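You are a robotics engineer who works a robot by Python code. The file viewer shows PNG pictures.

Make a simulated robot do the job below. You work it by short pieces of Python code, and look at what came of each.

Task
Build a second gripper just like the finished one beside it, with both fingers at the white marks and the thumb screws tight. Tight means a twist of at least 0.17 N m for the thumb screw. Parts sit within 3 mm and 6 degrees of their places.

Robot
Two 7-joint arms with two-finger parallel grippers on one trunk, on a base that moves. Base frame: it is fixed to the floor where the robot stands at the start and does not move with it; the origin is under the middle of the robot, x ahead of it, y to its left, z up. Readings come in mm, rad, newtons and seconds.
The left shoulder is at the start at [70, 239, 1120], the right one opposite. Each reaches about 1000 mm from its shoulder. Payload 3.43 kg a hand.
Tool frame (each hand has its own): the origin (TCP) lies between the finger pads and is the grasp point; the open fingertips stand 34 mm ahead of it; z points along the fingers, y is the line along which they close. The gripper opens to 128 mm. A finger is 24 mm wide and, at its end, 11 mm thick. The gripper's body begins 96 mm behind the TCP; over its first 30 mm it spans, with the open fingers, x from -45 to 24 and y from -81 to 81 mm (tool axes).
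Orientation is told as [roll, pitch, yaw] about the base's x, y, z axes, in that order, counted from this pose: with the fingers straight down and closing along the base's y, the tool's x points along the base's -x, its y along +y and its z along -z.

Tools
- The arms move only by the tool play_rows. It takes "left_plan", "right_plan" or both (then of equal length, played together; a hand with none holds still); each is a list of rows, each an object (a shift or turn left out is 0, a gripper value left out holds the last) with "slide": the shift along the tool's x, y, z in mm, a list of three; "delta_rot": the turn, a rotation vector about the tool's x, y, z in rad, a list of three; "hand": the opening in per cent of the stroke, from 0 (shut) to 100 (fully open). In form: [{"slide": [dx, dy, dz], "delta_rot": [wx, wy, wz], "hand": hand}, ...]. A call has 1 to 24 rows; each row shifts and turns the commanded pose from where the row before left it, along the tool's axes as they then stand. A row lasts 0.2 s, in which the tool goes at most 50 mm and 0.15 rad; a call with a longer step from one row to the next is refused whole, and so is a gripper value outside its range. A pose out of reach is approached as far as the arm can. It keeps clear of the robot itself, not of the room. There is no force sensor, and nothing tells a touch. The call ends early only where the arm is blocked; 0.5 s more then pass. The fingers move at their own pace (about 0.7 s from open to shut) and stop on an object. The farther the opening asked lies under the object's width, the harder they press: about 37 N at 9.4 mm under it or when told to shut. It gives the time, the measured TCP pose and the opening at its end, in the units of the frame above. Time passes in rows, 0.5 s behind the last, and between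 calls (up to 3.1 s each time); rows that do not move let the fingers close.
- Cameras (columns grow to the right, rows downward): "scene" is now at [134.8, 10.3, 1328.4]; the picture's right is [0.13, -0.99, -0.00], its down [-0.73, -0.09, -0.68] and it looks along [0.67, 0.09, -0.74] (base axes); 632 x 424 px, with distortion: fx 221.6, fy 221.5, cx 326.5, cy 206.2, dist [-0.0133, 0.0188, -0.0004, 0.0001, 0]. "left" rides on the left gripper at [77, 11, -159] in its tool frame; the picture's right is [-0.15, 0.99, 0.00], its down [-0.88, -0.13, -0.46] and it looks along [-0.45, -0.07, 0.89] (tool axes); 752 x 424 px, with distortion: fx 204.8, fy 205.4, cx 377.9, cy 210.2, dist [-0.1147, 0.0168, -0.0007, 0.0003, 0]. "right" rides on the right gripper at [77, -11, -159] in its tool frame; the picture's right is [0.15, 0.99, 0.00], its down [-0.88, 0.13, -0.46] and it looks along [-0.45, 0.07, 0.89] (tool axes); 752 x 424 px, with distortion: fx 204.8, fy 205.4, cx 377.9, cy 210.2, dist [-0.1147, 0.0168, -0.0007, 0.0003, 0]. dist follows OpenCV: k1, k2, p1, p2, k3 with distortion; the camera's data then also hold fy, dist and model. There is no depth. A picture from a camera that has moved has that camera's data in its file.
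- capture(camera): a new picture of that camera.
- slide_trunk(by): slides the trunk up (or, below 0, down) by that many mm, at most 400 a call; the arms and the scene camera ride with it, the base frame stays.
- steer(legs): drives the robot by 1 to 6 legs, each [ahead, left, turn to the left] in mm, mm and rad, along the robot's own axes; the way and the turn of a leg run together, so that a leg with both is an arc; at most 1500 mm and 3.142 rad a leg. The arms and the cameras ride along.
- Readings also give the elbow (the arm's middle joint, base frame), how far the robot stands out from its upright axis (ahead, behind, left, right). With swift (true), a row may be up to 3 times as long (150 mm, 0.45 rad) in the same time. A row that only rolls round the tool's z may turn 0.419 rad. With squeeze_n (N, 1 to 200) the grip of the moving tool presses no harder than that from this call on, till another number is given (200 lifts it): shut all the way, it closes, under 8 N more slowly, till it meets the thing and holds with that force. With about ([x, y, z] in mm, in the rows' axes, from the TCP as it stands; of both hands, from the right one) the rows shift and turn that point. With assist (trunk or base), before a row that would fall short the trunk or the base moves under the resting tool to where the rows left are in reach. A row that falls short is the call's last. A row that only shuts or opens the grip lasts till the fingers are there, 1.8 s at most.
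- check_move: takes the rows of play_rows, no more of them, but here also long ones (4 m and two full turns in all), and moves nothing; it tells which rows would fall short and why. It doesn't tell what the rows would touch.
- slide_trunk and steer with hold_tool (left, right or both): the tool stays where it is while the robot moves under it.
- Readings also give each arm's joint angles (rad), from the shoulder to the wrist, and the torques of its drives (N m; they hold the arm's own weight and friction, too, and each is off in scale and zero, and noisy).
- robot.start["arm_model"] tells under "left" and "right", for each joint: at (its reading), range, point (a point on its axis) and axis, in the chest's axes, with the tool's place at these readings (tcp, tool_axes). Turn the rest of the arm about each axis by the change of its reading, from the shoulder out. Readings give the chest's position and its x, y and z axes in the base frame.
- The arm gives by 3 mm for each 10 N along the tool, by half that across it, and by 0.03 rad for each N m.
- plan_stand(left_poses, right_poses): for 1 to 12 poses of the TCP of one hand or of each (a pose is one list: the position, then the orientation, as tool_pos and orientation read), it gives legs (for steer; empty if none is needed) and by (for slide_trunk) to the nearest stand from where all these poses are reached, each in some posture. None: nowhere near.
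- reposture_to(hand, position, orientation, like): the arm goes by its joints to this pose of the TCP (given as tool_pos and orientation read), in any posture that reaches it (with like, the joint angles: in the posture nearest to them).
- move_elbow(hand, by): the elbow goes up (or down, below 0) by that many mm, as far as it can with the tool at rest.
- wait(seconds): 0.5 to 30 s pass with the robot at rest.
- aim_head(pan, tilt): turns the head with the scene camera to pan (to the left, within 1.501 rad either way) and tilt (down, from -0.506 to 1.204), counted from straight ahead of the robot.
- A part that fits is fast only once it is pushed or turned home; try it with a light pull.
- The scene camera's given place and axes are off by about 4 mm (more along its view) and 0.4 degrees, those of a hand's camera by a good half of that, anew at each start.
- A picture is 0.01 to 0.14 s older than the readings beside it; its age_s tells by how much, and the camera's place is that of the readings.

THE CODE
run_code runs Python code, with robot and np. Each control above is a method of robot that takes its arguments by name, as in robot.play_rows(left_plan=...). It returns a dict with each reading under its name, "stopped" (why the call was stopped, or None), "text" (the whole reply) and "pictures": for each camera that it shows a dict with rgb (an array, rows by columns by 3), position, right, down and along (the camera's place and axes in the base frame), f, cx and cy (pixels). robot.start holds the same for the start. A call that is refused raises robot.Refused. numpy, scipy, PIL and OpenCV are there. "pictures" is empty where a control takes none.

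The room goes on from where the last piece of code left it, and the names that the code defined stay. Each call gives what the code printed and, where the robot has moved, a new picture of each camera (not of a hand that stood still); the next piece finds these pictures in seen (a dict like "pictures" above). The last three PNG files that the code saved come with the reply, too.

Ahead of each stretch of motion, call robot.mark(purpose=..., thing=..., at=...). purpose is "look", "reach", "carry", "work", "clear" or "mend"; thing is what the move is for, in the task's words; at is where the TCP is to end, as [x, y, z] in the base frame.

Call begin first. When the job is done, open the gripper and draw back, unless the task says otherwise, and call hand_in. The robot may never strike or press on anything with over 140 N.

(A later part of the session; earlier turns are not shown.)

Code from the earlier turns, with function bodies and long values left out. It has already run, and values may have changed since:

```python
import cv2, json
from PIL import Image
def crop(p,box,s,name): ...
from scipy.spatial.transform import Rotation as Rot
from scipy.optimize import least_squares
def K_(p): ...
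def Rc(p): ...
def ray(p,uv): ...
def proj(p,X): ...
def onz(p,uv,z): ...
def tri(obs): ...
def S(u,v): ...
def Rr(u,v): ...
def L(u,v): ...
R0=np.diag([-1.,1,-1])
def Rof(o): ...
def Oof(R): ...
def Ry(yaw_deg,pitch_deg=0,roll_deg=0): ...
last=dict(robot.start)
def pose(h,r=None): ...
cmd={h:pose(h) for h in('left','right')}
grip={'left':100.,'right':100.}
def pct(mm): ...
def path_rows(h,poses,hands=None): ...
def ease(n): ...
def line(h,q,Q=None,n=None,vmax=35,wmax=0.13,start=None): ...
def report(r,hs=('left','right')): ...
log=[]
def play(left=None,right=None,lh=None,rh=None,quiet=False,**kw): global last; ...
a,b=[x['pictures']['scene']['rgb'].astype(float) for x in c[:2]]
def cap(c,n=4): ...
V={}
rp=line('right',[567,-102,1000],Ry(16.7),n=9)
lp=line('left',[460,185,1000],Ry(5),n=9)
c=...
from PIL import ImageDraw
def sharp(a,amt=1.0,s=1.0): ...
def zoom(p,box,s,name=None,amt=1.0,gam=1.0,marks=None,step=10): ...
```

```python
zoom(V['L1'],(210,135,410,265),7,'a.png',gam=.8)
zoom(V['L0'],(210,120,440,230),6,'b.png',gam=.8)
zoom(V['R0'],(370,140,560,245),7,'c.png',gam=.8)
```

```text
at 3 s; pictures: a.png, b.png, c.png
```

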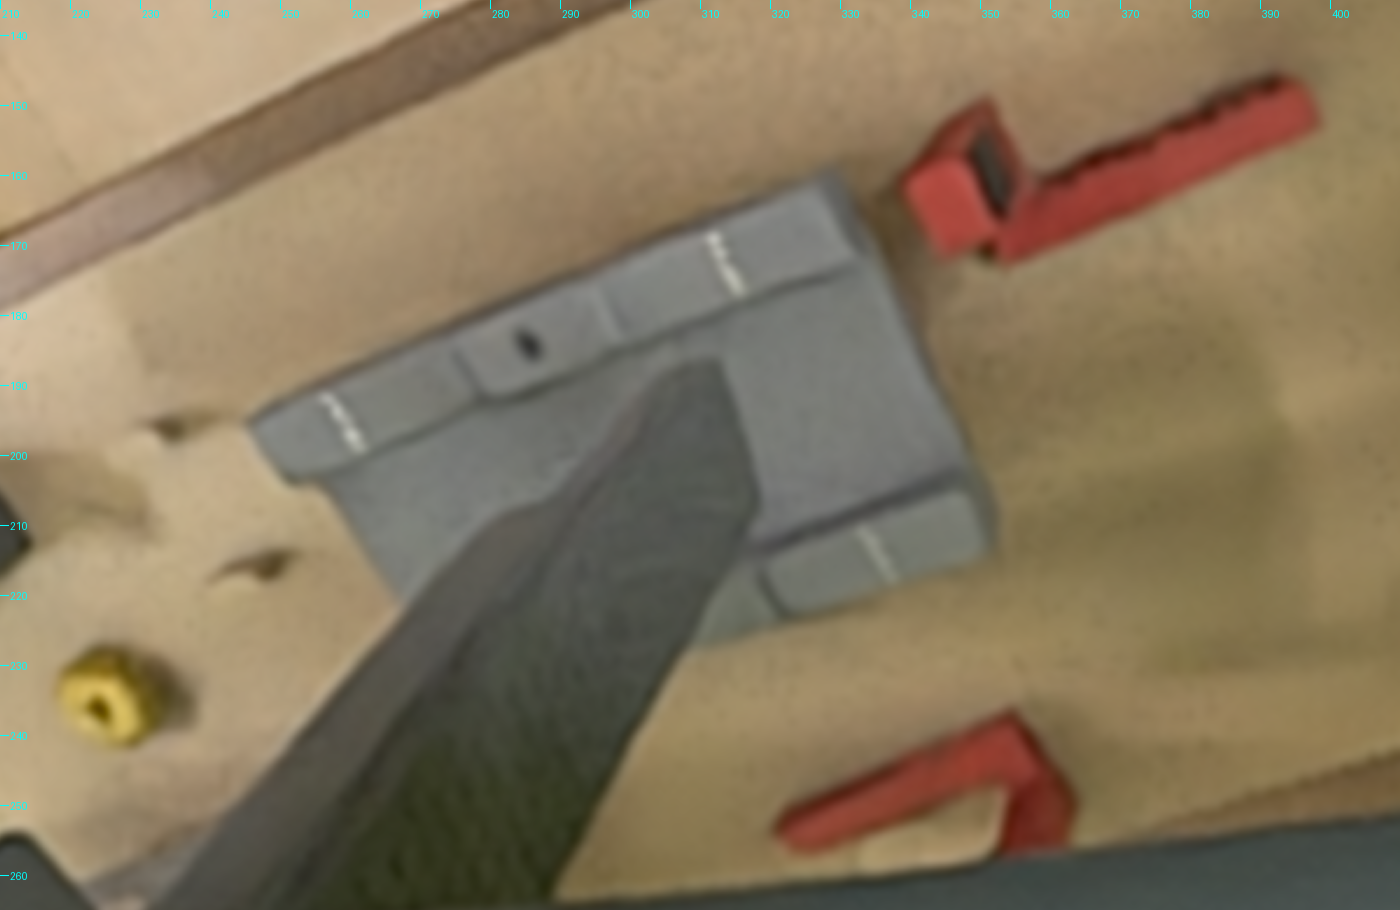

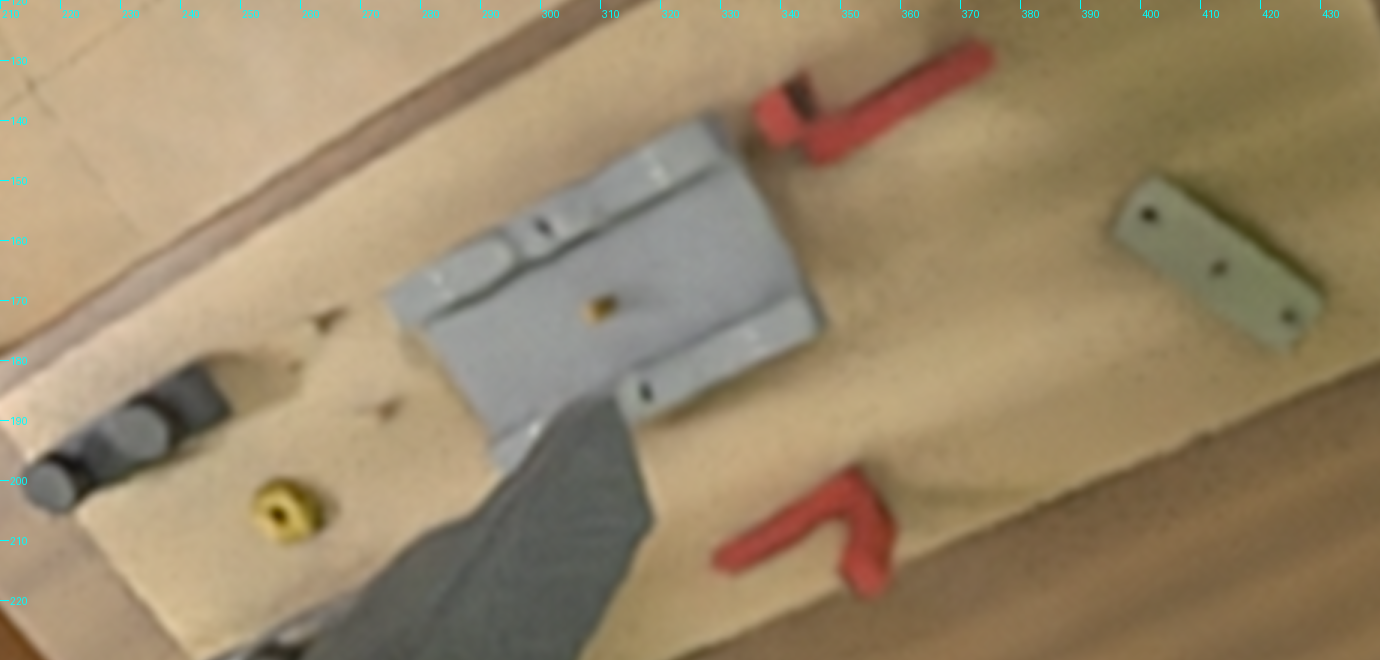

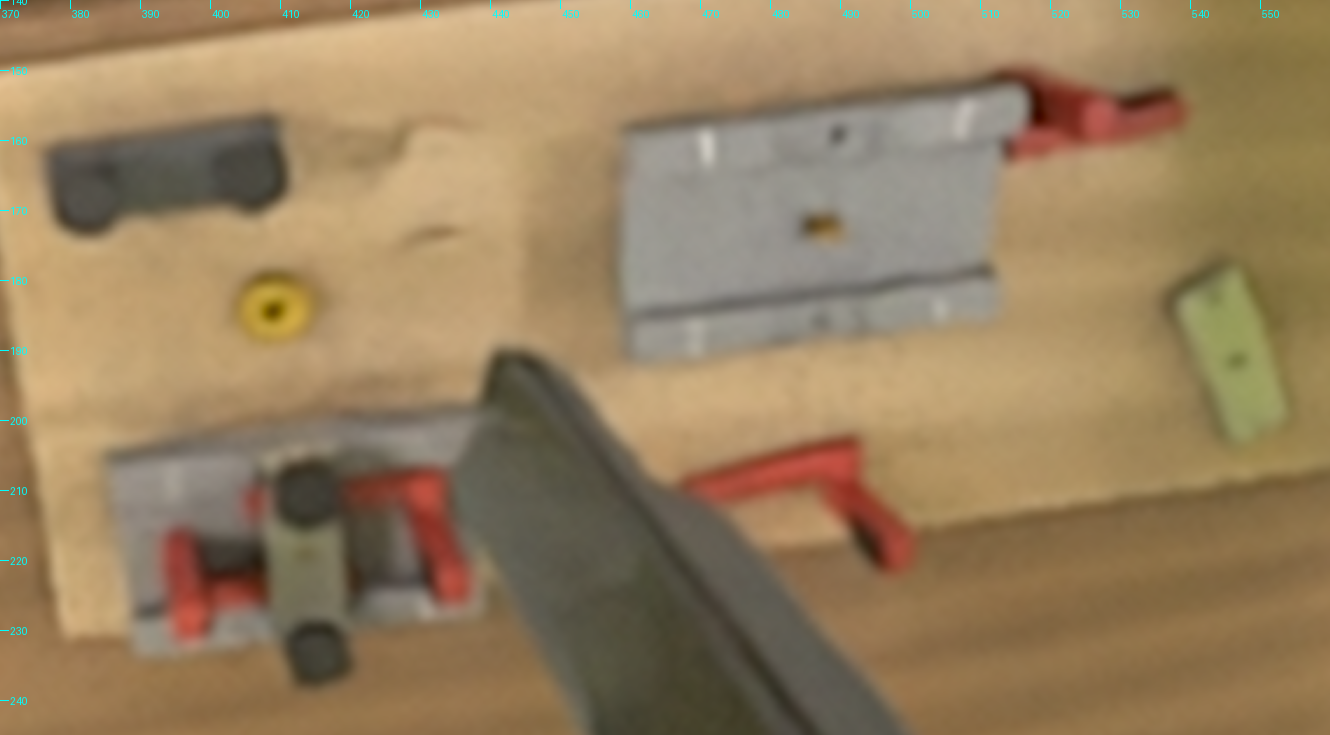

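```python
def gray(p): return p.get('f32',p['rgb']).astype(np.float32)@np.array([.3,.55,.15],np.float32)
def blob(p,uv,r=3.0,sign=-1,it=4,frac=0.3):
    g=gray(p); u,v=uv
    for _ in range(it):
        x0,y0=int(round(u)),int(round(v)); n=int(r+3)
        ys,xs=np.mgrid[y0-n:y0+n+1,x0-n:x0+n+1]; a=g[ys,xs]; d=np.hypot(xs-u,ys-v)
        bg=np.median(a[(d>r)&(d<r+1.5)]); w=np.clip(sign*(a-bg),0,None)*np.clip(r+.5-d,0,1); w=np.clip(w-frac*w.max(),0,None)
        u,v=(w*xs).sum()/w.sum(),(w*ys).sum()/w.sum()
    return (round(u,2),round(v,2))
OB={}
def ob(view,name,uv,mode=None,sig=0.35,r=3.0):
    if mode=='d': uv=blob(V[view],uv,r)
    if mode=='b': uv=blob(V[view],uv,r,sign=1)
    OB[(view,name)]=(np.array(uv,float),sig)
for v,n,uv,m in [('R1','gear',(375,168.6),'d'),('R1','hN',(517.2,161.3),'d'),('R1','hF',(499.1,205.2),'d'),
 ('R1','mNR',(488,156.1),None),('R1','mNL',(543.9,167.6),None),('R1','mFR',(471.8,201),None),('R1','mFL',(524.6,208.9),None),
 ('R1','cN',(566.8,222.3),'d'),('R1','cM',(565.3,235.8),'d'),('R1','cF',(564.4,248.3),'d'),
 ('R1','rNR',(338.4,202.6),None),('R1','rNL',(400.7,210.2),None),
 ('L1','hN',(285.4,184.4),'d'),('L1','mNR',(259,195.4),None),('L1','mNL',(313.6,172.6),None),('L1','mFL',(335.4,214.3),None),('L1','gear',(224.1,236.3),'d'),
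 ('L1','cN',(429.3,189.5),'d'),('L1','cM',(443.5,202),'d'),('L1','cF',(456.8,214),'d'),
 ('L0','hN',(300.7,157.8),'d'),('L0','hF',(317.5,185.3),'d'),('L0','gear',(256.5,205.8),'d'),('L0','cN',(401.5,155.8),'d'),('L0','cM',(413.2,164.7),'d'),('L0','cF',(424.8,172.7),'d'),
 ('L0','mNL',(319.4,148.6),None),('L0','mNR',(283,166),None),('L0','mFL',(335.7,176),None),
 ('R0','hN',(489.8,159.3),'d'),('R0','hF',(487.3,185.8),'d'),('R0','gear',(409,184.3),'d'),('R0','cM',(546.7,191.4),'d'),('R0','mNR',(471,160.9),None),('R0','mNL',(507.8,156.9),None),('R0','mFR',(469.3,187.8),None),('R0','mFL',(504.4,184),None),('R0','rNR',(394.8,208.8),None),
 ('S1','hN',(323.5,217.1),'d'),('S1','gear',(385.8,203.4),'d'),('S1','mNL',(305.8,219.5),None),('S1','mNR',(340.7,213.8),None),('S1','mFR',(336.5,196.8),None),('S1','rNR',(398.3,182.5),None)]:
    ob(v,n,uv,m,r=2.5)
def corner(view,name,uv):
    g=gray(V[view]); c=cv2.cornerSubPix(g,np.array([[uv]],np.float32),(4,4),(-1,-1),(3,40,0.001))[0,0]
    print(view,name,uv,c); ob(view,name,c,sig=.6)
corner('R1','bNR',(313.5,88));corner('R1','bNL',(644,157));corner('R1','bFL',(576,260));
corner('L1','bNR',(162,206.5));corner('L1','bNL',(473.5,69));
corner('L0','bNR',(208,187.5));corner('L0','bNL',(420,67));
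corner('R0','bNR',(366,151));corner('R0','bNL',(584,125.5));corner('R0','bFL',(565,206));
corner('S1','bNR',(431.5,228.5));corner('S1','bNL',(209.5,260));corner('S1','bFL',(223,192.5))
CAL={c:np.zeros(6) for c in('scene','left','right')}; VD={}
def adj(p,c6,d6=None):
    R=Rc(p); t=c6 if d6 is None else c6+d6
    R2=Rot.from_rotvec(t[3:]).as_matrix()@R
    q=dict(p); q['position']=np.array(p['position'])+R.T@t[:3]; q['right'],q['down'],q['along']=R2; return q
def C(v): 
    p=V[v] if isinstance(v,str) else v
    return adj(p,CAL[p['cam']],VD.get(v) if isinstance(v,str) else None)
PT={}
def bundle(extra=None,verbose=True,vs=(0.3,0.001)):
    names=sorted({n for v,n in OB if sum(1 for a,b in OB if b==n)>1}); views=sorted({v for v,n in OB if n in names})
    X0=[PT[n] if n in PT else tri([(C(v),OB[v,m][0]) for v,m in OB if m==n])[0] for n in names]
    cams=['scene','left','right']; sc=np.array([1,1,1,.001,.001,.001])
    def unpack(x):
        cal={c:x[6*i:6*i+6]*sc for i,c in enumerate(cams)}; vd={v:x[18+6*i:24+6*i]*sc for i,v in enumerate(views)}
        return cal,vd,dict(zip(names,x[18+6*len(views):].reshape(-1,3)))
    byv={v:[n for a,n in OB if a==v and n in names] for v in views}
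    def res(x):
        cal,vd,pt=unpack(x); r=[]
        for v in views:
            q=adj(V[v],cal[V[v]['cam']],vd[v]); uv=proj(q,[pt[n] for n in byv[v]])
            r.append(((uv-np.array([OB[v,n][0] for n in byv[v]]))/np.array([OB[v,n][1] for n in byv[v]])[:,None]).ravel())
        r.append(cal['scene']/np.array([3,3,5,.005,.005,.005]))
        for c in cams[1:]: r.append(cal[c]/np.array([1.7,1.7,2.5,.003,.003,.003]))
        for v in views: r.append(vd[v]/np.array([vs[0]]*3+[vs[1]]*3))
        if extra: r.append(np.array(extra(pt,cal)))
        return np.concatenate(r)
    x0=np.concatenate([CAL[c]/sc for c in cams]+[VD.get(v,np.zeros(6))/sc for v in views]+X0)
    s=least_squares(res,x0,loss='soft_l1',f_scale=2.)
    cal,vd,pt=unpack(s.x); CAL.update(cal); VD.update(vd); PT.update(pt)
    sd=np.sqrt(np.diag(np.linalg.inv(s.jac.T@s.jac)))[18+6*len(views):].reshape(-1,3)
    if verbose:
        print('cost',s.cost,len(s.fun)-len(s.x))
        for c in cams: print(c,cal[c]/sc)
        for n,e in zip(names,sd): print(n,pt[n],e,' '.join('%s(%.1f,%.1f)'%(v,*(proj(C(v),pt[n])[0]-OB[v,n][0])) for v in views if (v,n) in OB))
    return s
def ex(pt,cal):
    z=[pt[n][2] for n in('mNR','mNL','mFR','mFL','rNR')]; zb=[pt[n][2] for n in('bNR','bNL','bFL')]; zc=[pt[n][2] for n in('cN','cM','cF')]
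    return list((np.array(z)-np.mean(z))/.2)+list((np.array(zb)-np.mean(zb))/.3)+list((np.array(zc)-np.mean(zc))/.3)
s=bundle(ex)
```

```text
R1 bNR (313.5, 88) [313.37  87.61]
R1 bNL (644, 157) [644.62 157.4 ]
R1 bFL (576, 260) [576.49 261.75]
L1 bNR (162, 206.5) [161.19 206.35]
L1 bNL (473.5, 69) [473.08  68.78]
L0 bNR (208, 187.5) [208.  187.5]
L0 bNL (420, 67) [419.59  67.5 ]
R0 bNR (366, 151) [365.72 151.03]
R0 bNL (584, 125.5) [584.32 124.79]
R0 bFL (565, 206) [564.4  206.34]
S1 bNR (431.5, 228.5) [432.48 228.67]
S1 bNL (209.5, 260) [208.59 259.6 ]
S1 bFL (223, 192.5) [223.52 191.42]
cost 44.28412159570878 81
scene [ 1.59  5.05 -3.97  5.34  2.66  3.49]
left [ 0.61  1.85  2.51  3.52 -1.88 -2.49]
right [ 4.4   0.06 -1.84  0.62 -0.52 -0.97]
bFL [564.13 380.46 862.4 ] [2.22 2.78 2.52] R0(0.2,0.2) R1(-0.7,-0.5) S1(-0.5,-0.0)
bNL [343.73 313.11 862.3 ] [1.68 1.96 2.51] L0(0.2,-0.1) L1(-0.4,-0.1) R0(-0.0,0.5) R1(0.4,0.2) S1(0.0,-0.1)
bNR [ 504.62 -219.01  862.34] [1.73 2.13 2.51] L0(-0.1,0.2) L1(0.1,-0.3) R0(0.1,0.1) R1(-0.1,-0.1) S1(-0.1,-0.2)
cF [549.66 308.53 870.54] [1.86 1.86 2.39] L0(0.1,0.3) L1(0.2,0.1) R1(-0.3,-2.0)
cM [527.4  283.71 870.33] [1.76 1.75 2.38] L0(0.2,-0.2) L1(-0.3,0.1) R0(-0.0,-0.2) R1(0.2,0.2)
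cN [504.81 260.14 870.32] [1.7  1.69 2.38] L0(-0.1,-0.1) L1(-0.1,0.1) R1(0.2,0.2)
gear [ 568.67 -101.23  872.23] [1.76 1.77 2.47] L0(-0.2,0.1) L1(0.1,-0.1) R0(0.3,0.3) R1(-0.1,0.0) S1(0.1,0.2)
hF [530.93  78.86 906.71] [1.65 1.55 2.36] L0(0.0,0.0) R0(-0.1,-0.1) R1(0.0,0.0)
hN [469.08  60.59 906.4 ] [1.54 1.46 2.23] L0(0.2,-0.2) L1(-0.2,-0.1) R0(-0.2,0.1) R1(0.1,0.3) S1(0.1,0.0)
mFL [518.05 120.95 906.85] [1.64 1.46 2.2 ] L0(-0.0,0.4) L1(-0.1,-0.0) R0(0.1,-0.5) R1(0.1,0.1)
mFR [542.95  36.62 906.88] [1.69 1.54 2.21] R0(0.2,0.1) R1(-0.1,-0.2) S1(-0.1,-0.1)
mNL [456.62 102.4  906.86] [1.54 1.44 2.2 ] L0(-0.3,-1.0) L1(0.2,0.3) R0(-0.3,0.3) R1(0.1,-0.1) S1(-0.0,-0.2)
mNR [481.59  18.73 906.93] [1.57 1.5  2.2 ] L0(0.1,1.2) L1(0.2,-0.2) R0(-0.1,0.6) R1(0.2,-0.2) S1(0.4,1.1)
rNR [ 623.46 -130.75  906.87] [1.92 1.85 2.21] R0(-0.0,-0.1) R1(-0.1,-0.1) S1(-0.3,-0.3)
at 3 s; pictures: none, as the robot has not moved
```

```python
def tool2w(pr,X): return pr[0]+np.atleast_2d(X)@pr[1].T
def tips(w): return np.array([[x,s*y,z] for x in(-12,12) for s in(-1,1) for y in(w/2,w/2+11) for z in(34,)]+[[x,s*w/2,z] for x in(-12,12) for s in(-1,1) for z in(0,-20)])
def side(ims,name):
    W=sum(i.width for i in ims);H=max(i.height for i in ims); o=Image.new('RGB',(W,H)); x=0
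    for i in ims: o.paste(i,(x,0)); x+=i.width
    o.save(name)
p=C('R1'); m=proj(p,tool2w(p['tool'],tips(128)))
side([zoom(p,(270,160,330,230),10,marks=m,gam=.6),zoom(p,(425,175,485,245),10,marks=m,gam=.6)],'a.png')
p=C('L1'); m=proj(p,tool2w(p['tool'],tips(128.5)))
side([zoom(p,(270,175,330,245),10,marks=m,gam=.6),zoom(p,(430,155,490,225),10,marks=m,gam=.6)],'b.png')
p=C('R1'); m=proj(p,tool2w(V['L1']['tool'],tips(128.5))); p2=C('L1'); m2=proj(p2,tool2w(V['R1']['tool'],tips(128.)))
side([zoom(p,(560,170,630,240),10,marks=m,gam=.6),zoom(p2,(170,240,240,310),10,marks=m2,gam=.6)],'c.png')
```

```text
at 3 s; pictures: a.png, b.png, c.png
```

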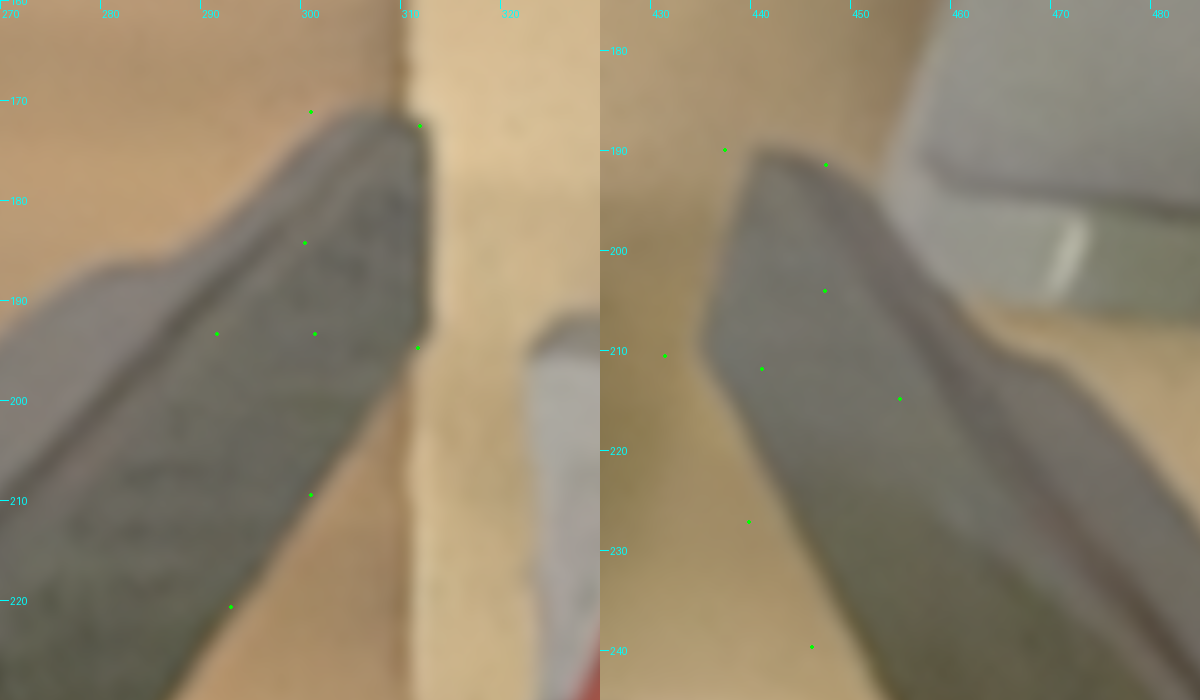

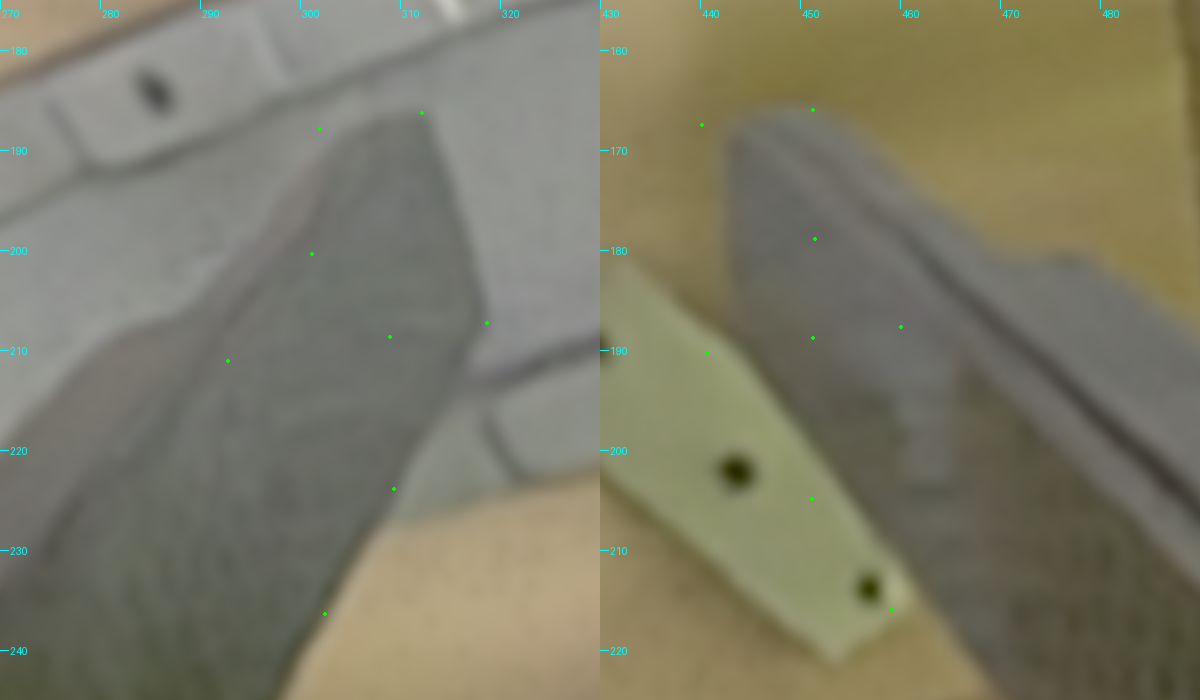

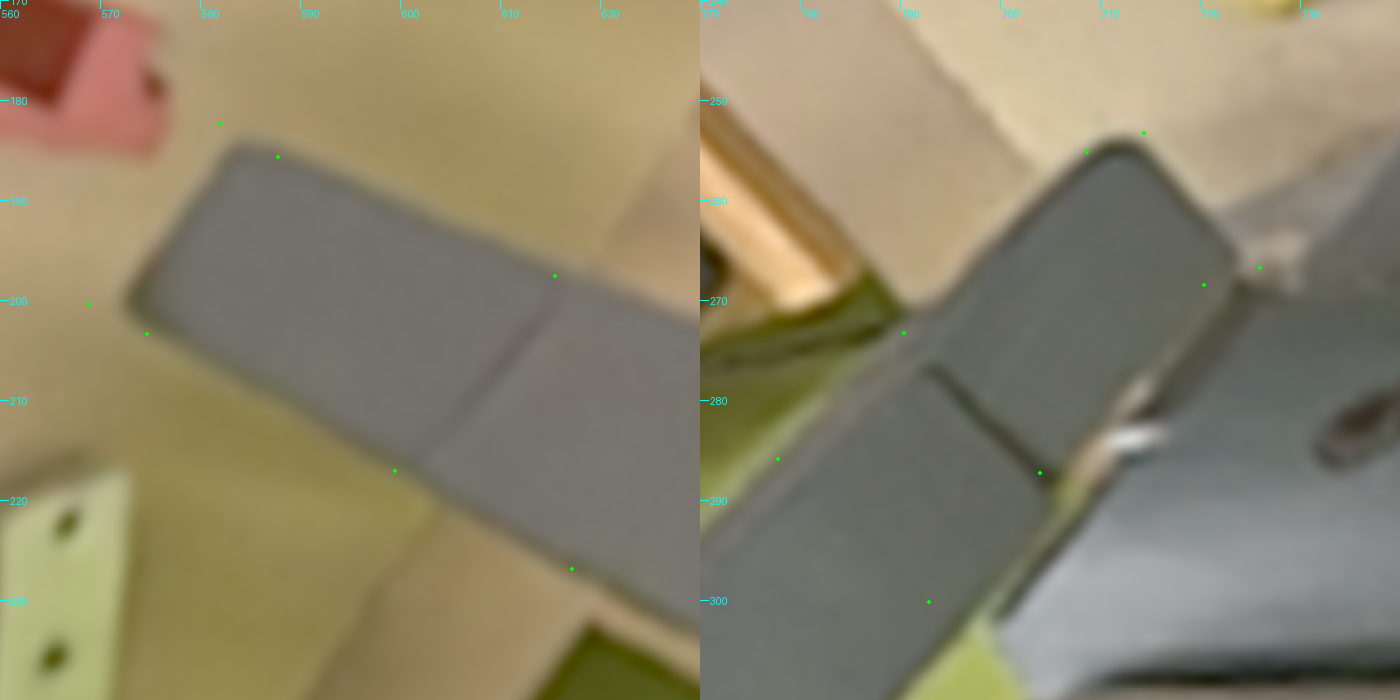

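```python
TOB=[('R1',[11.5,-64,34],(313.2,172.2)),('R1',[-11.5,-64,34],(313.4,193.5)),('R1',[11.5,64,34],(440.2,189.7)),('R1',[-11.5,64,34],(434.6,210.0)),
('L1',[11.5,-64.25,34],(312.3,186.2)),('L1',[-11.5,-64.25,34],(318.6,207.0)),('L1',[11.5,64.25,34],(442.2,167.2)),('L1',[-11.5,64.25,34],(442.7,189.3))]
def tres(cal):
    r=[]
    for v,X,uv in TOB:
        p=V[v]; r+=list((proj(adj(p,cal[p['cam']]),tool2w(p['tool'],X))[0]-uv))
    return np.array(r)
def ex2(pt,cal): return ex(pt,cal)+list(tres(cal)/.5)
OB['R1','cF']=(np.array([564.4,248.3]),.6)
OB['L0','mNL']=(OB['L0','mNL'][0],1.); OB['L0','mNR']=(OB['L0','mNR'][0],1.)
s=bundle(ex2); print(tres(CAL))
TH=np.radians(16.6)
def Bf(): 
    c=(PT['hN']+PT['hF'])/2; return c
def axes(th): return np.array([np.cos(th),np.sin(th),0]),np.array([-np.sin(th),np.cos(th),0])
def ortho(p,c,z,hw=(40,40),s=8,th=None,amt=1.0,gam=.8,grid=10,name=None,marks=None):
    # picture: up = +a (away from robot), left = +b
    th=TH if th is None else th; ea,eb=axes(th)
    na,nb=int(2*hw[0]*s),int(2*hw[1]*s)
    A,B=np.meshgrid(hw[0]-np.arange(na)/s,hw[1]-np.arange(nb)/s,indexing='ij')
    X=np.array([c[0],c[1],z])+A[...,None]*ea+B[...,None]*eb
    cc=(X-p['position'])@Rc(p).T; x=cc[...,0]/cc[...,2]; y=cc[...,1]/cc[...,2]; k1,k2,p1,p2,_=p['dist']; r2=x*x+y*y; k=1+k1*r2+k2*r2*r2
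    u=p['f']*(x*k+2*p1*x*y+p2*(r2+2*x*x))+p['cx']; v=p['fy']*(y*k+p1*(r2+2*y*y)+2*p2*x*y)+p['cy']
    a=sharp(p.get('f32',p['rgb']),amt); a=(255*(a/255)**gam).astype(np.float32)
    arr=cv2.remap(a,u.astype(np.float32),v.astype(np.float32),cv2.INTER_LANCZOS4)
    if grid is None: return arr
    im=Image.fromarray(np.clip(arr,0,255).astype(np.uint8)); d=ImageDraw.Draw(im)
    for t in range(-int(hw[1]//grid)*grid,int(hw[1])+1,grid):
        x=(hw[1]-t)*s; d.text((x+2,0),str(t),fill=(0,255,255))
        for t2 in range(-int(hw[0]//grid)*grid,int(hw[0])+1,grid):
            y=(hw[0]-t2)*s; d.line([(x-2,y),(x+2,y)],fill=(0,255,255)); d.line([(x,y-2),(x,y+2)],fill=(0,255,255))
    for t2 in range(-int(hw[0]//grid)*grid,int(hw[0])+1,grid): d.text((2,(hw[0]-t2)*s),str(t2),fill=(0,255,255))
    if marks is not None:
        for aa,bb in marks:
            x,y=(hw[1]-bb)*s,(hw[0]-aa)*s; d.ellipse([x-1.5,y-1.5,x+1.5,y+1.5],fill=(255,0,255))
    if name: im.save(name)
    return im
c0=Bf(); print(c0)
d=PT['mNL']+PT['mFL']-PT['mNR']-PT['mFR']; print(np.degrees(np.arctan2(-d[0],d[1])))
ea,eb=axes(TH); cref=PT['rNR']+32*ea+43.7*eb; print(cref)
ortho(C('R1'),cref,c0[2],(55,75),9,name='a.png')
ortho(C('R1'),c0,c0[2],(55,75),9,name='b.png')
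side([ortho(C('L1'),[445,175],PT['gear'][2],(50,55),7,th=0),ortho(C('L0'),[610,110],PT['gear'][2],(50,55),7,th=0)],'c.png')
```

```text
cost 30.346345392452655 97
scene [ 2.44  5.81 -1.84  5.27  1.81  3.82]
left [-0.12  1.83  5.77  3.86 -1.22 -1.97]
right [ 2.23 -0.28  0.42  1.83 -0.8  -0.67]
bFL [565.81 379.79 859.79] [1.44 2.21 1.53] R0(0.2,0.2) R1(-0.8,-0.6) S1(-0.6,-0.1)
bNL [345.2  311.91 859.69] [0.83 1.13 1.5 ] L0(0.3,-0.2) L1(-0.3,-0.2) R0(-0.1,0.5) R1(0.2,0.1) S1(0.1,-0.1)
bNR [ 506.42 -220.63  859.71] [0.84 0.99 1.5 ] L0(-0.2,0.2) L1(0.0,-0.3) R0(0.1,0.1) R1(-0.0,-0.1) S1(-0.1,-0.3)
cF [550.94 307.08 867.43] [0.94 0.92 1.3 ] L0(-0.0,0.1) L1(0.0,-0.1) R1(0.0,-0.1)
cM [528.98 282.78 867.43] [0.79 0.83 1.29] L0(0.3,-0.2) L1(-0.1,0.2) R0(-0.1,-0.3) R1(0.0,0.1)
cN [506.37 259.14 867.41] [0.74 0.75 1.28] L0(-0.0,-0.1) L1(0.0,0.1) R1(0.0,0.0)
gear [ 570.58 -102.7   869.32] [0.73 0.57 1.33] L0(-0.3,0.1) L1(0.1,-0.1) R0(0.3,0.3) R1(-0.1,-0.0) S1(0.1,0.2)
hF [532.63  77.76 904.  ] [0.62 0.68 1.18] L0(0.0,0.1) R0(-0.0,-0.1) R1(0.0,-0.0)
hN [470.68  59.45 903.6 ] [0.52 0.48 0.94] L0(0.2,-0.2) L1(-0.2,-0.1) R0(-0.2,0.1) R1(0.1,0.2) S1(0.1,0.0)
mFL [519.67 119.9  904.14] [0.59 0.51 0.88] L0(-0.0,0.5) L1(-0.0,0.0) R0(0.2,-0.5) R1(0.1,0.0)
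mFR [544.74  35.44 904.17] [0.65 0.62 0.89] R0(0.2,0.1) R1(-0.1,-0.2) S1(-0.1,-0.1)
mNL [457.99 101.24 904.15] [0.54 0.5  0.87] L0(-0.4,-1.0) L1(0.1,0.2) R0(-0.2,0.2) R1(0.2,-0.3) S1(0.0,-0.1)
mNR [483.44  17.49 904.21] [0.54 0.49 0.87] L0(0.1,1.3) L1(0.2,-0.1) R0(-0.0,0.8) R1(0.1,-0.1) S1(0.4,1.1)
rNR [ 625.5  -132.29  904.16] [0.84 0.61 0.89] R0(-0.0,-0.1) R1(-0.1,-0.1) S1(-0.3,-0.3)
[ 0.27 -0.01 -0.15  0.24  0.05  0.13 -0.29 -0.21  0.01 -0.01  0.   -0.36  0.    0.05 -0.16  0.15]
[501.66  68.6  903.8 ]
16.718103516594034
[643.68 -81.27 904.16]
at 3 s; pictures: a.png, b.png, c.png
```

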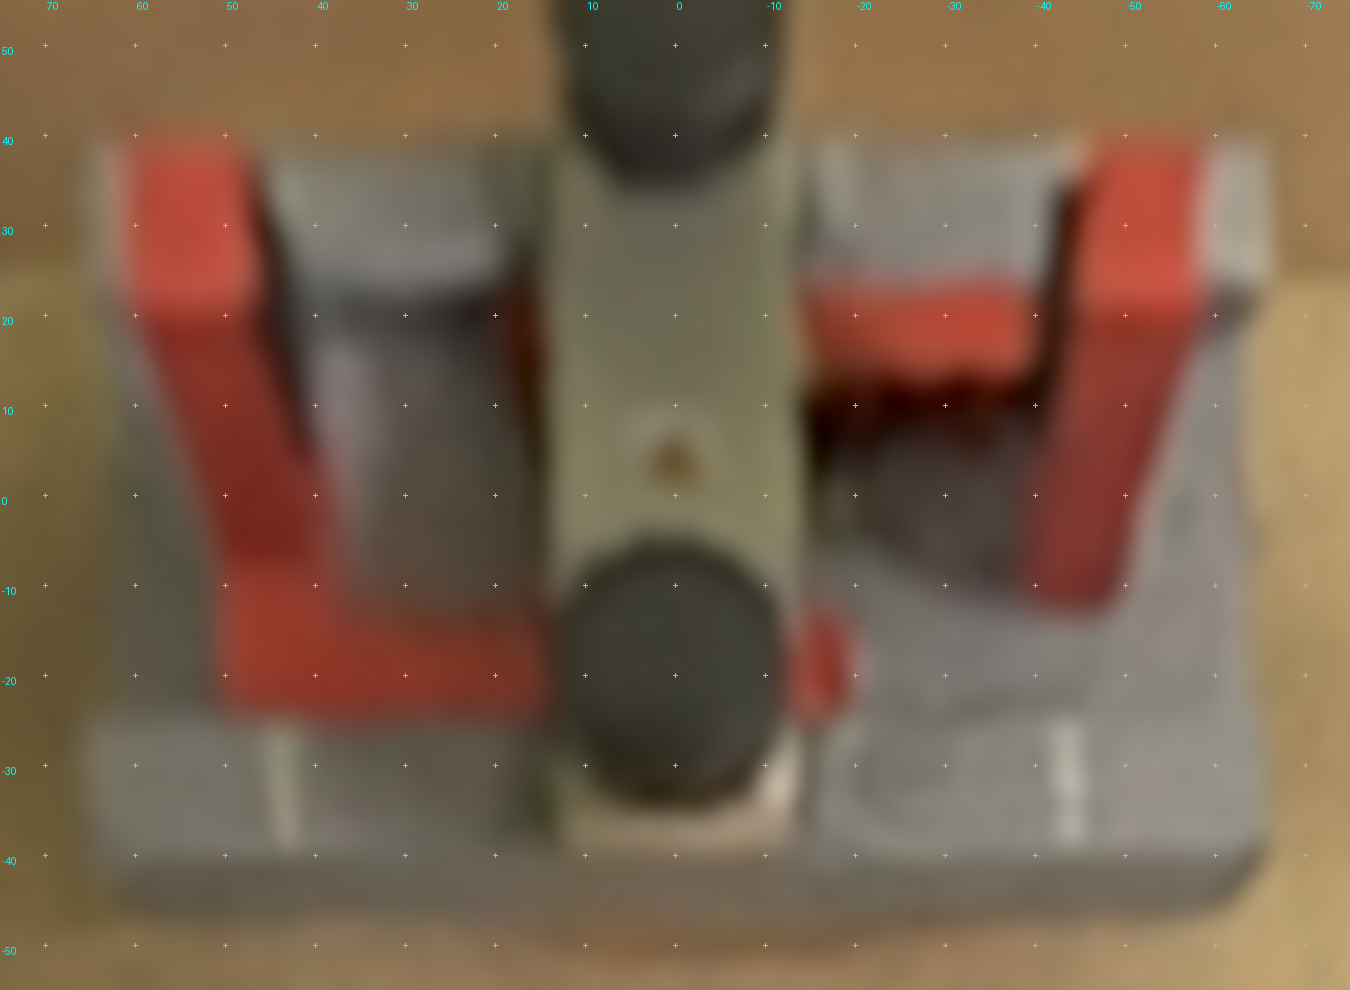

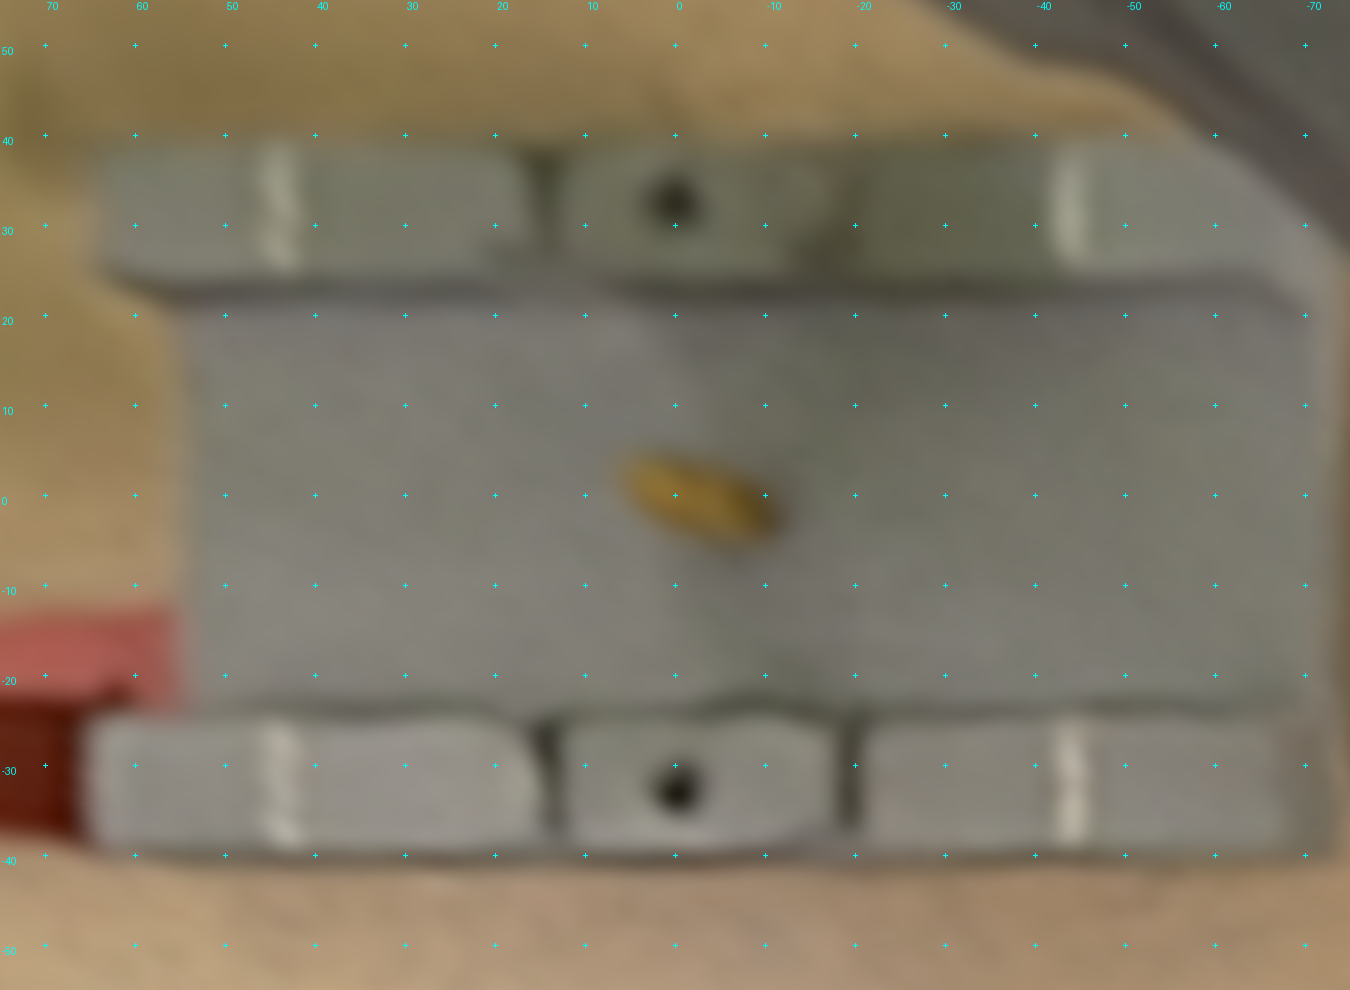

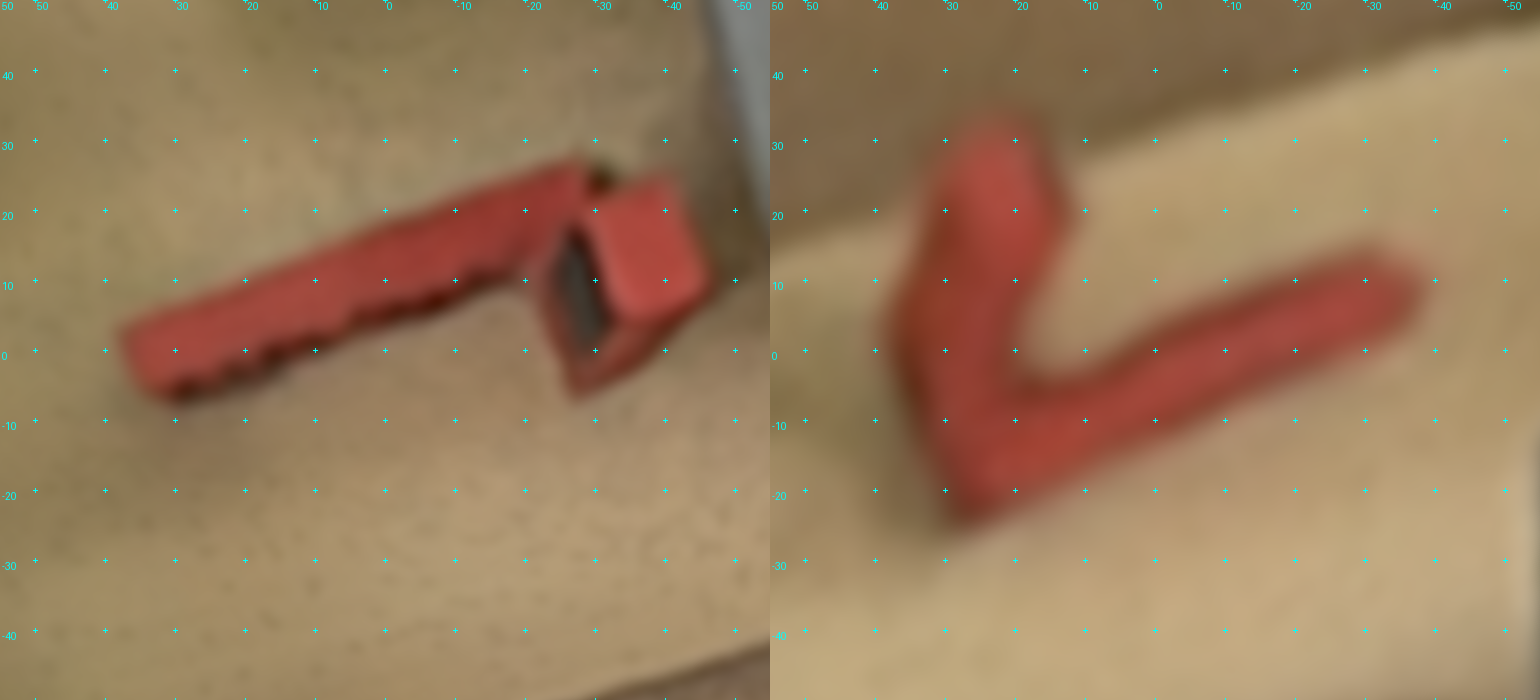

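```python
TH=np.radians(16.7)
robot.mark(purpose='reach',thing='gear',at=[570.6,-102.7,897])
play(right=line('right',[570.6,-102.7,915],Ry(16.7),n=5),rh=pct(48))
V['R2']=cap('right',12)
zoom(V['R2'],(320,150,430,260),10,'a.png',gam=.8)
ortho(C('R2'),PT['gear'],PT['gear'][2],(25,25),20,name='b.png',grid=5)
zoom(V['R2'],(290,90,620,270),4,'c.png',gam=.8)
```

```text
t 4.8 stopped None
right [ 568.9 -104.   915.9] rpy [ 0.06 -0.11 16.62] w 48.2 | err [-1.7 -1.3  0.9] [ 0.09 -0.09 -0.08]
   q [ 1.69  0.52 -1.64  1.86 -1.48  1.53 -2.09] tq [24.91 -1.1   9.84 -1.02 -0.03  0.    0.33]
at 5 s; pictures: scene, right, a.png, b.png, c.png
```

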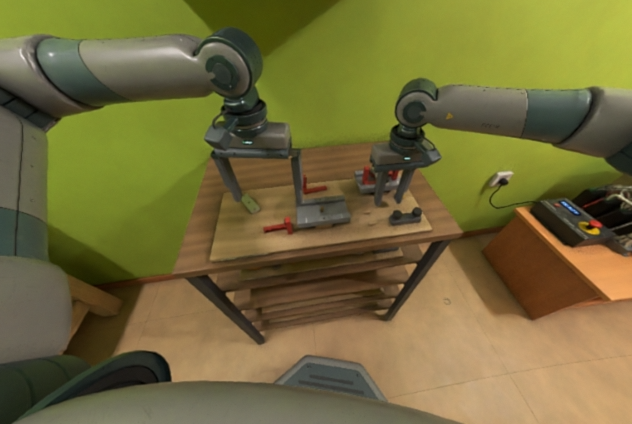

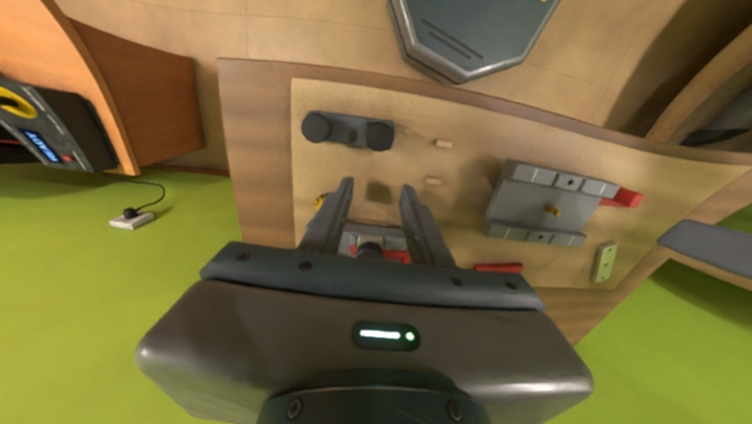

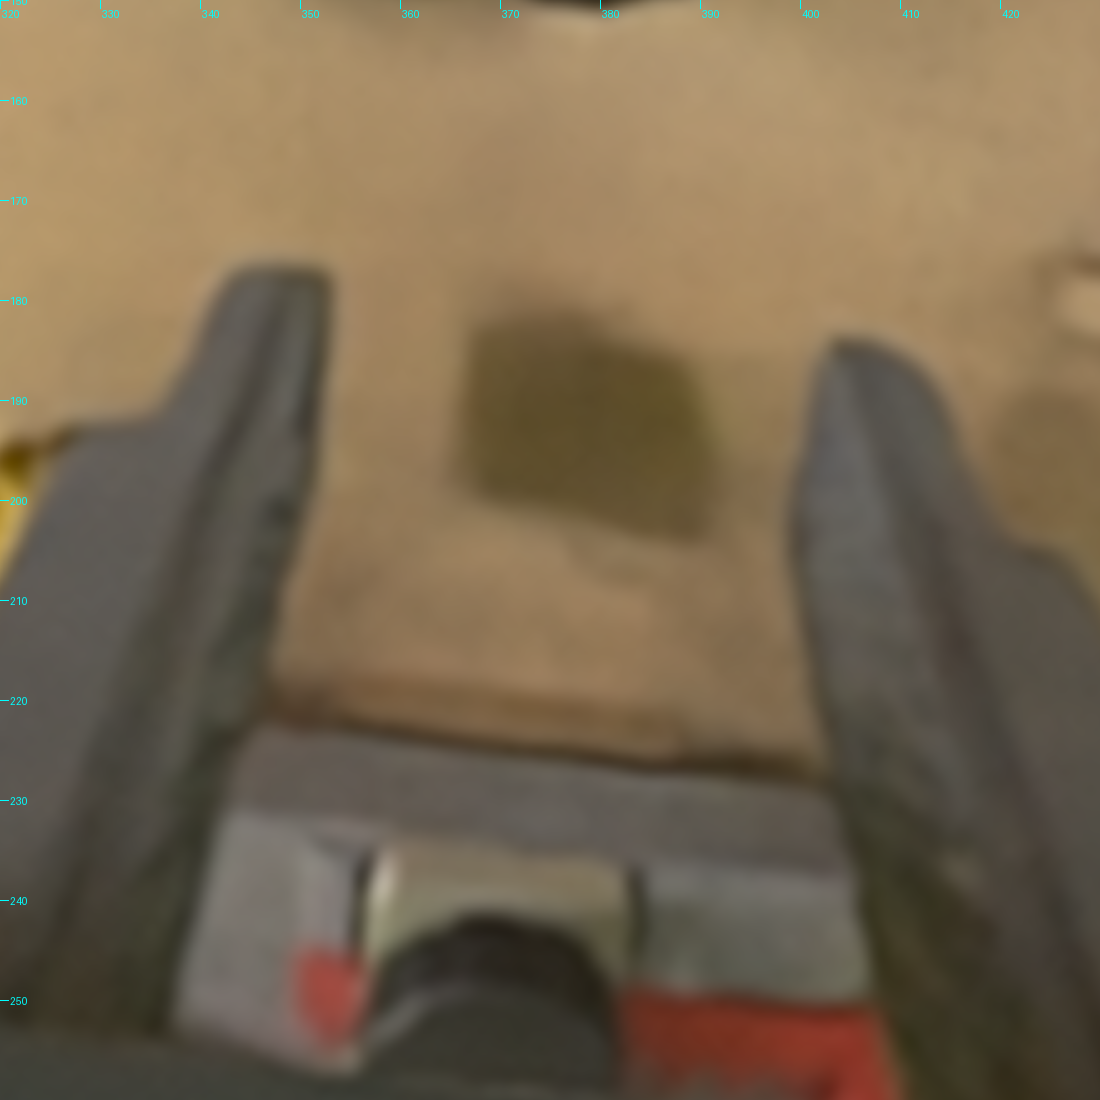

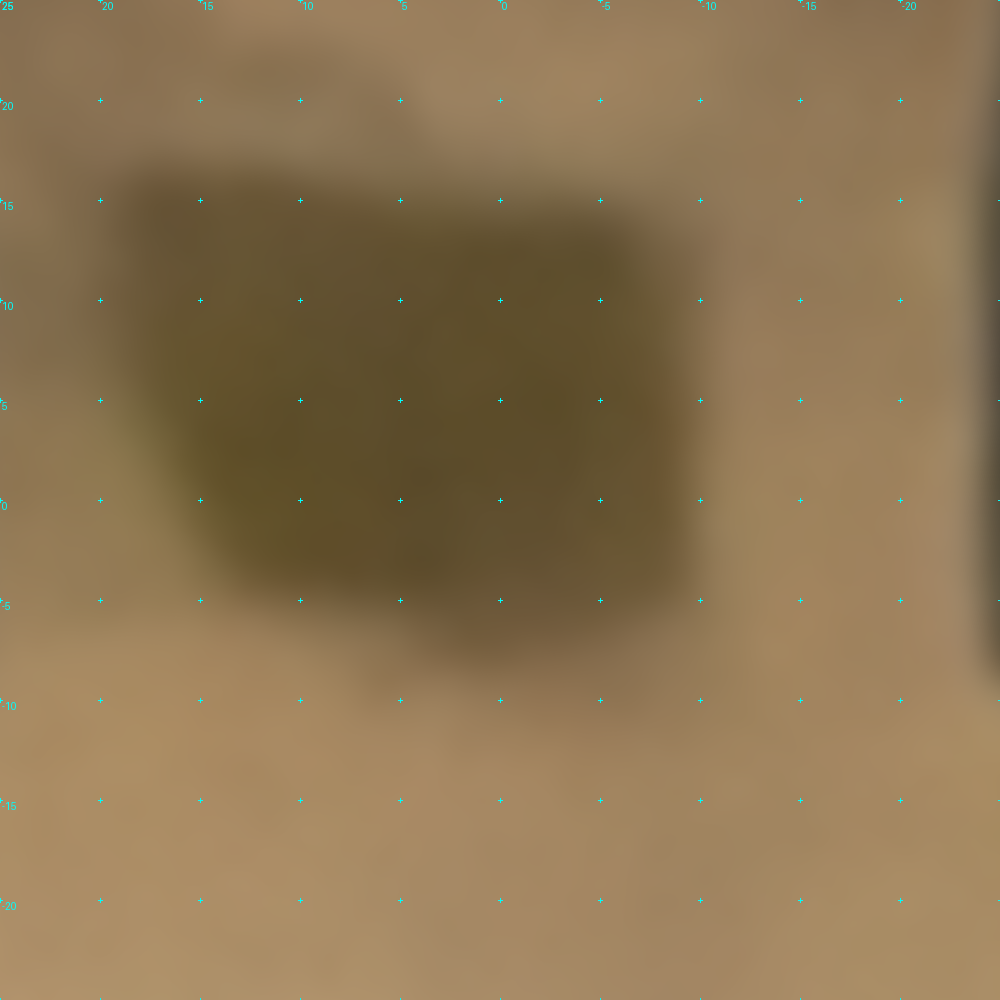

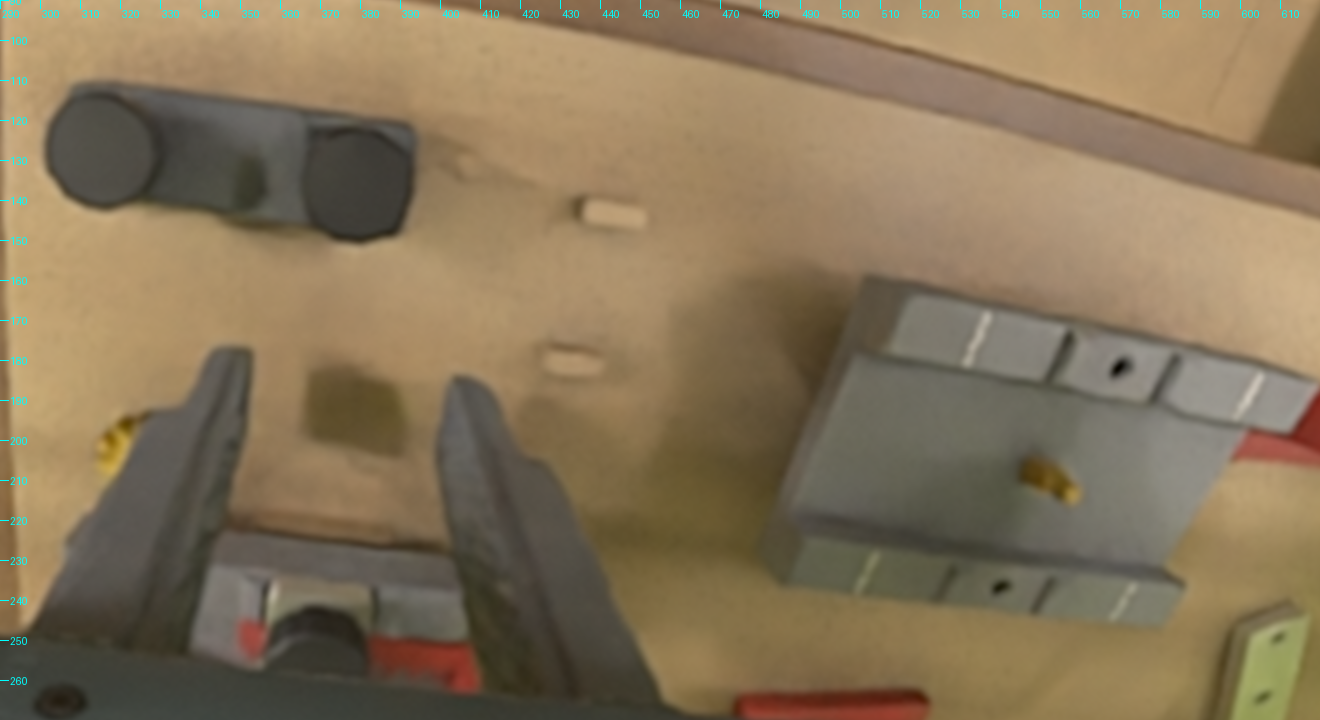

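```python
V['S2']=cap('scene',12); V['L2']=cap('left',12)
zoom(V['S2'],(340,150,440,240),12,'a.png',gam=.8)
zoom(V['L2'],(150,180,280,290),10,'b.png',gam=.8)
zoom(V['R2'],(295,170,355,240),14,'c.png',gam=.8)
```

```text
at 5 s; pictures: a.png, b.png, c.png
```

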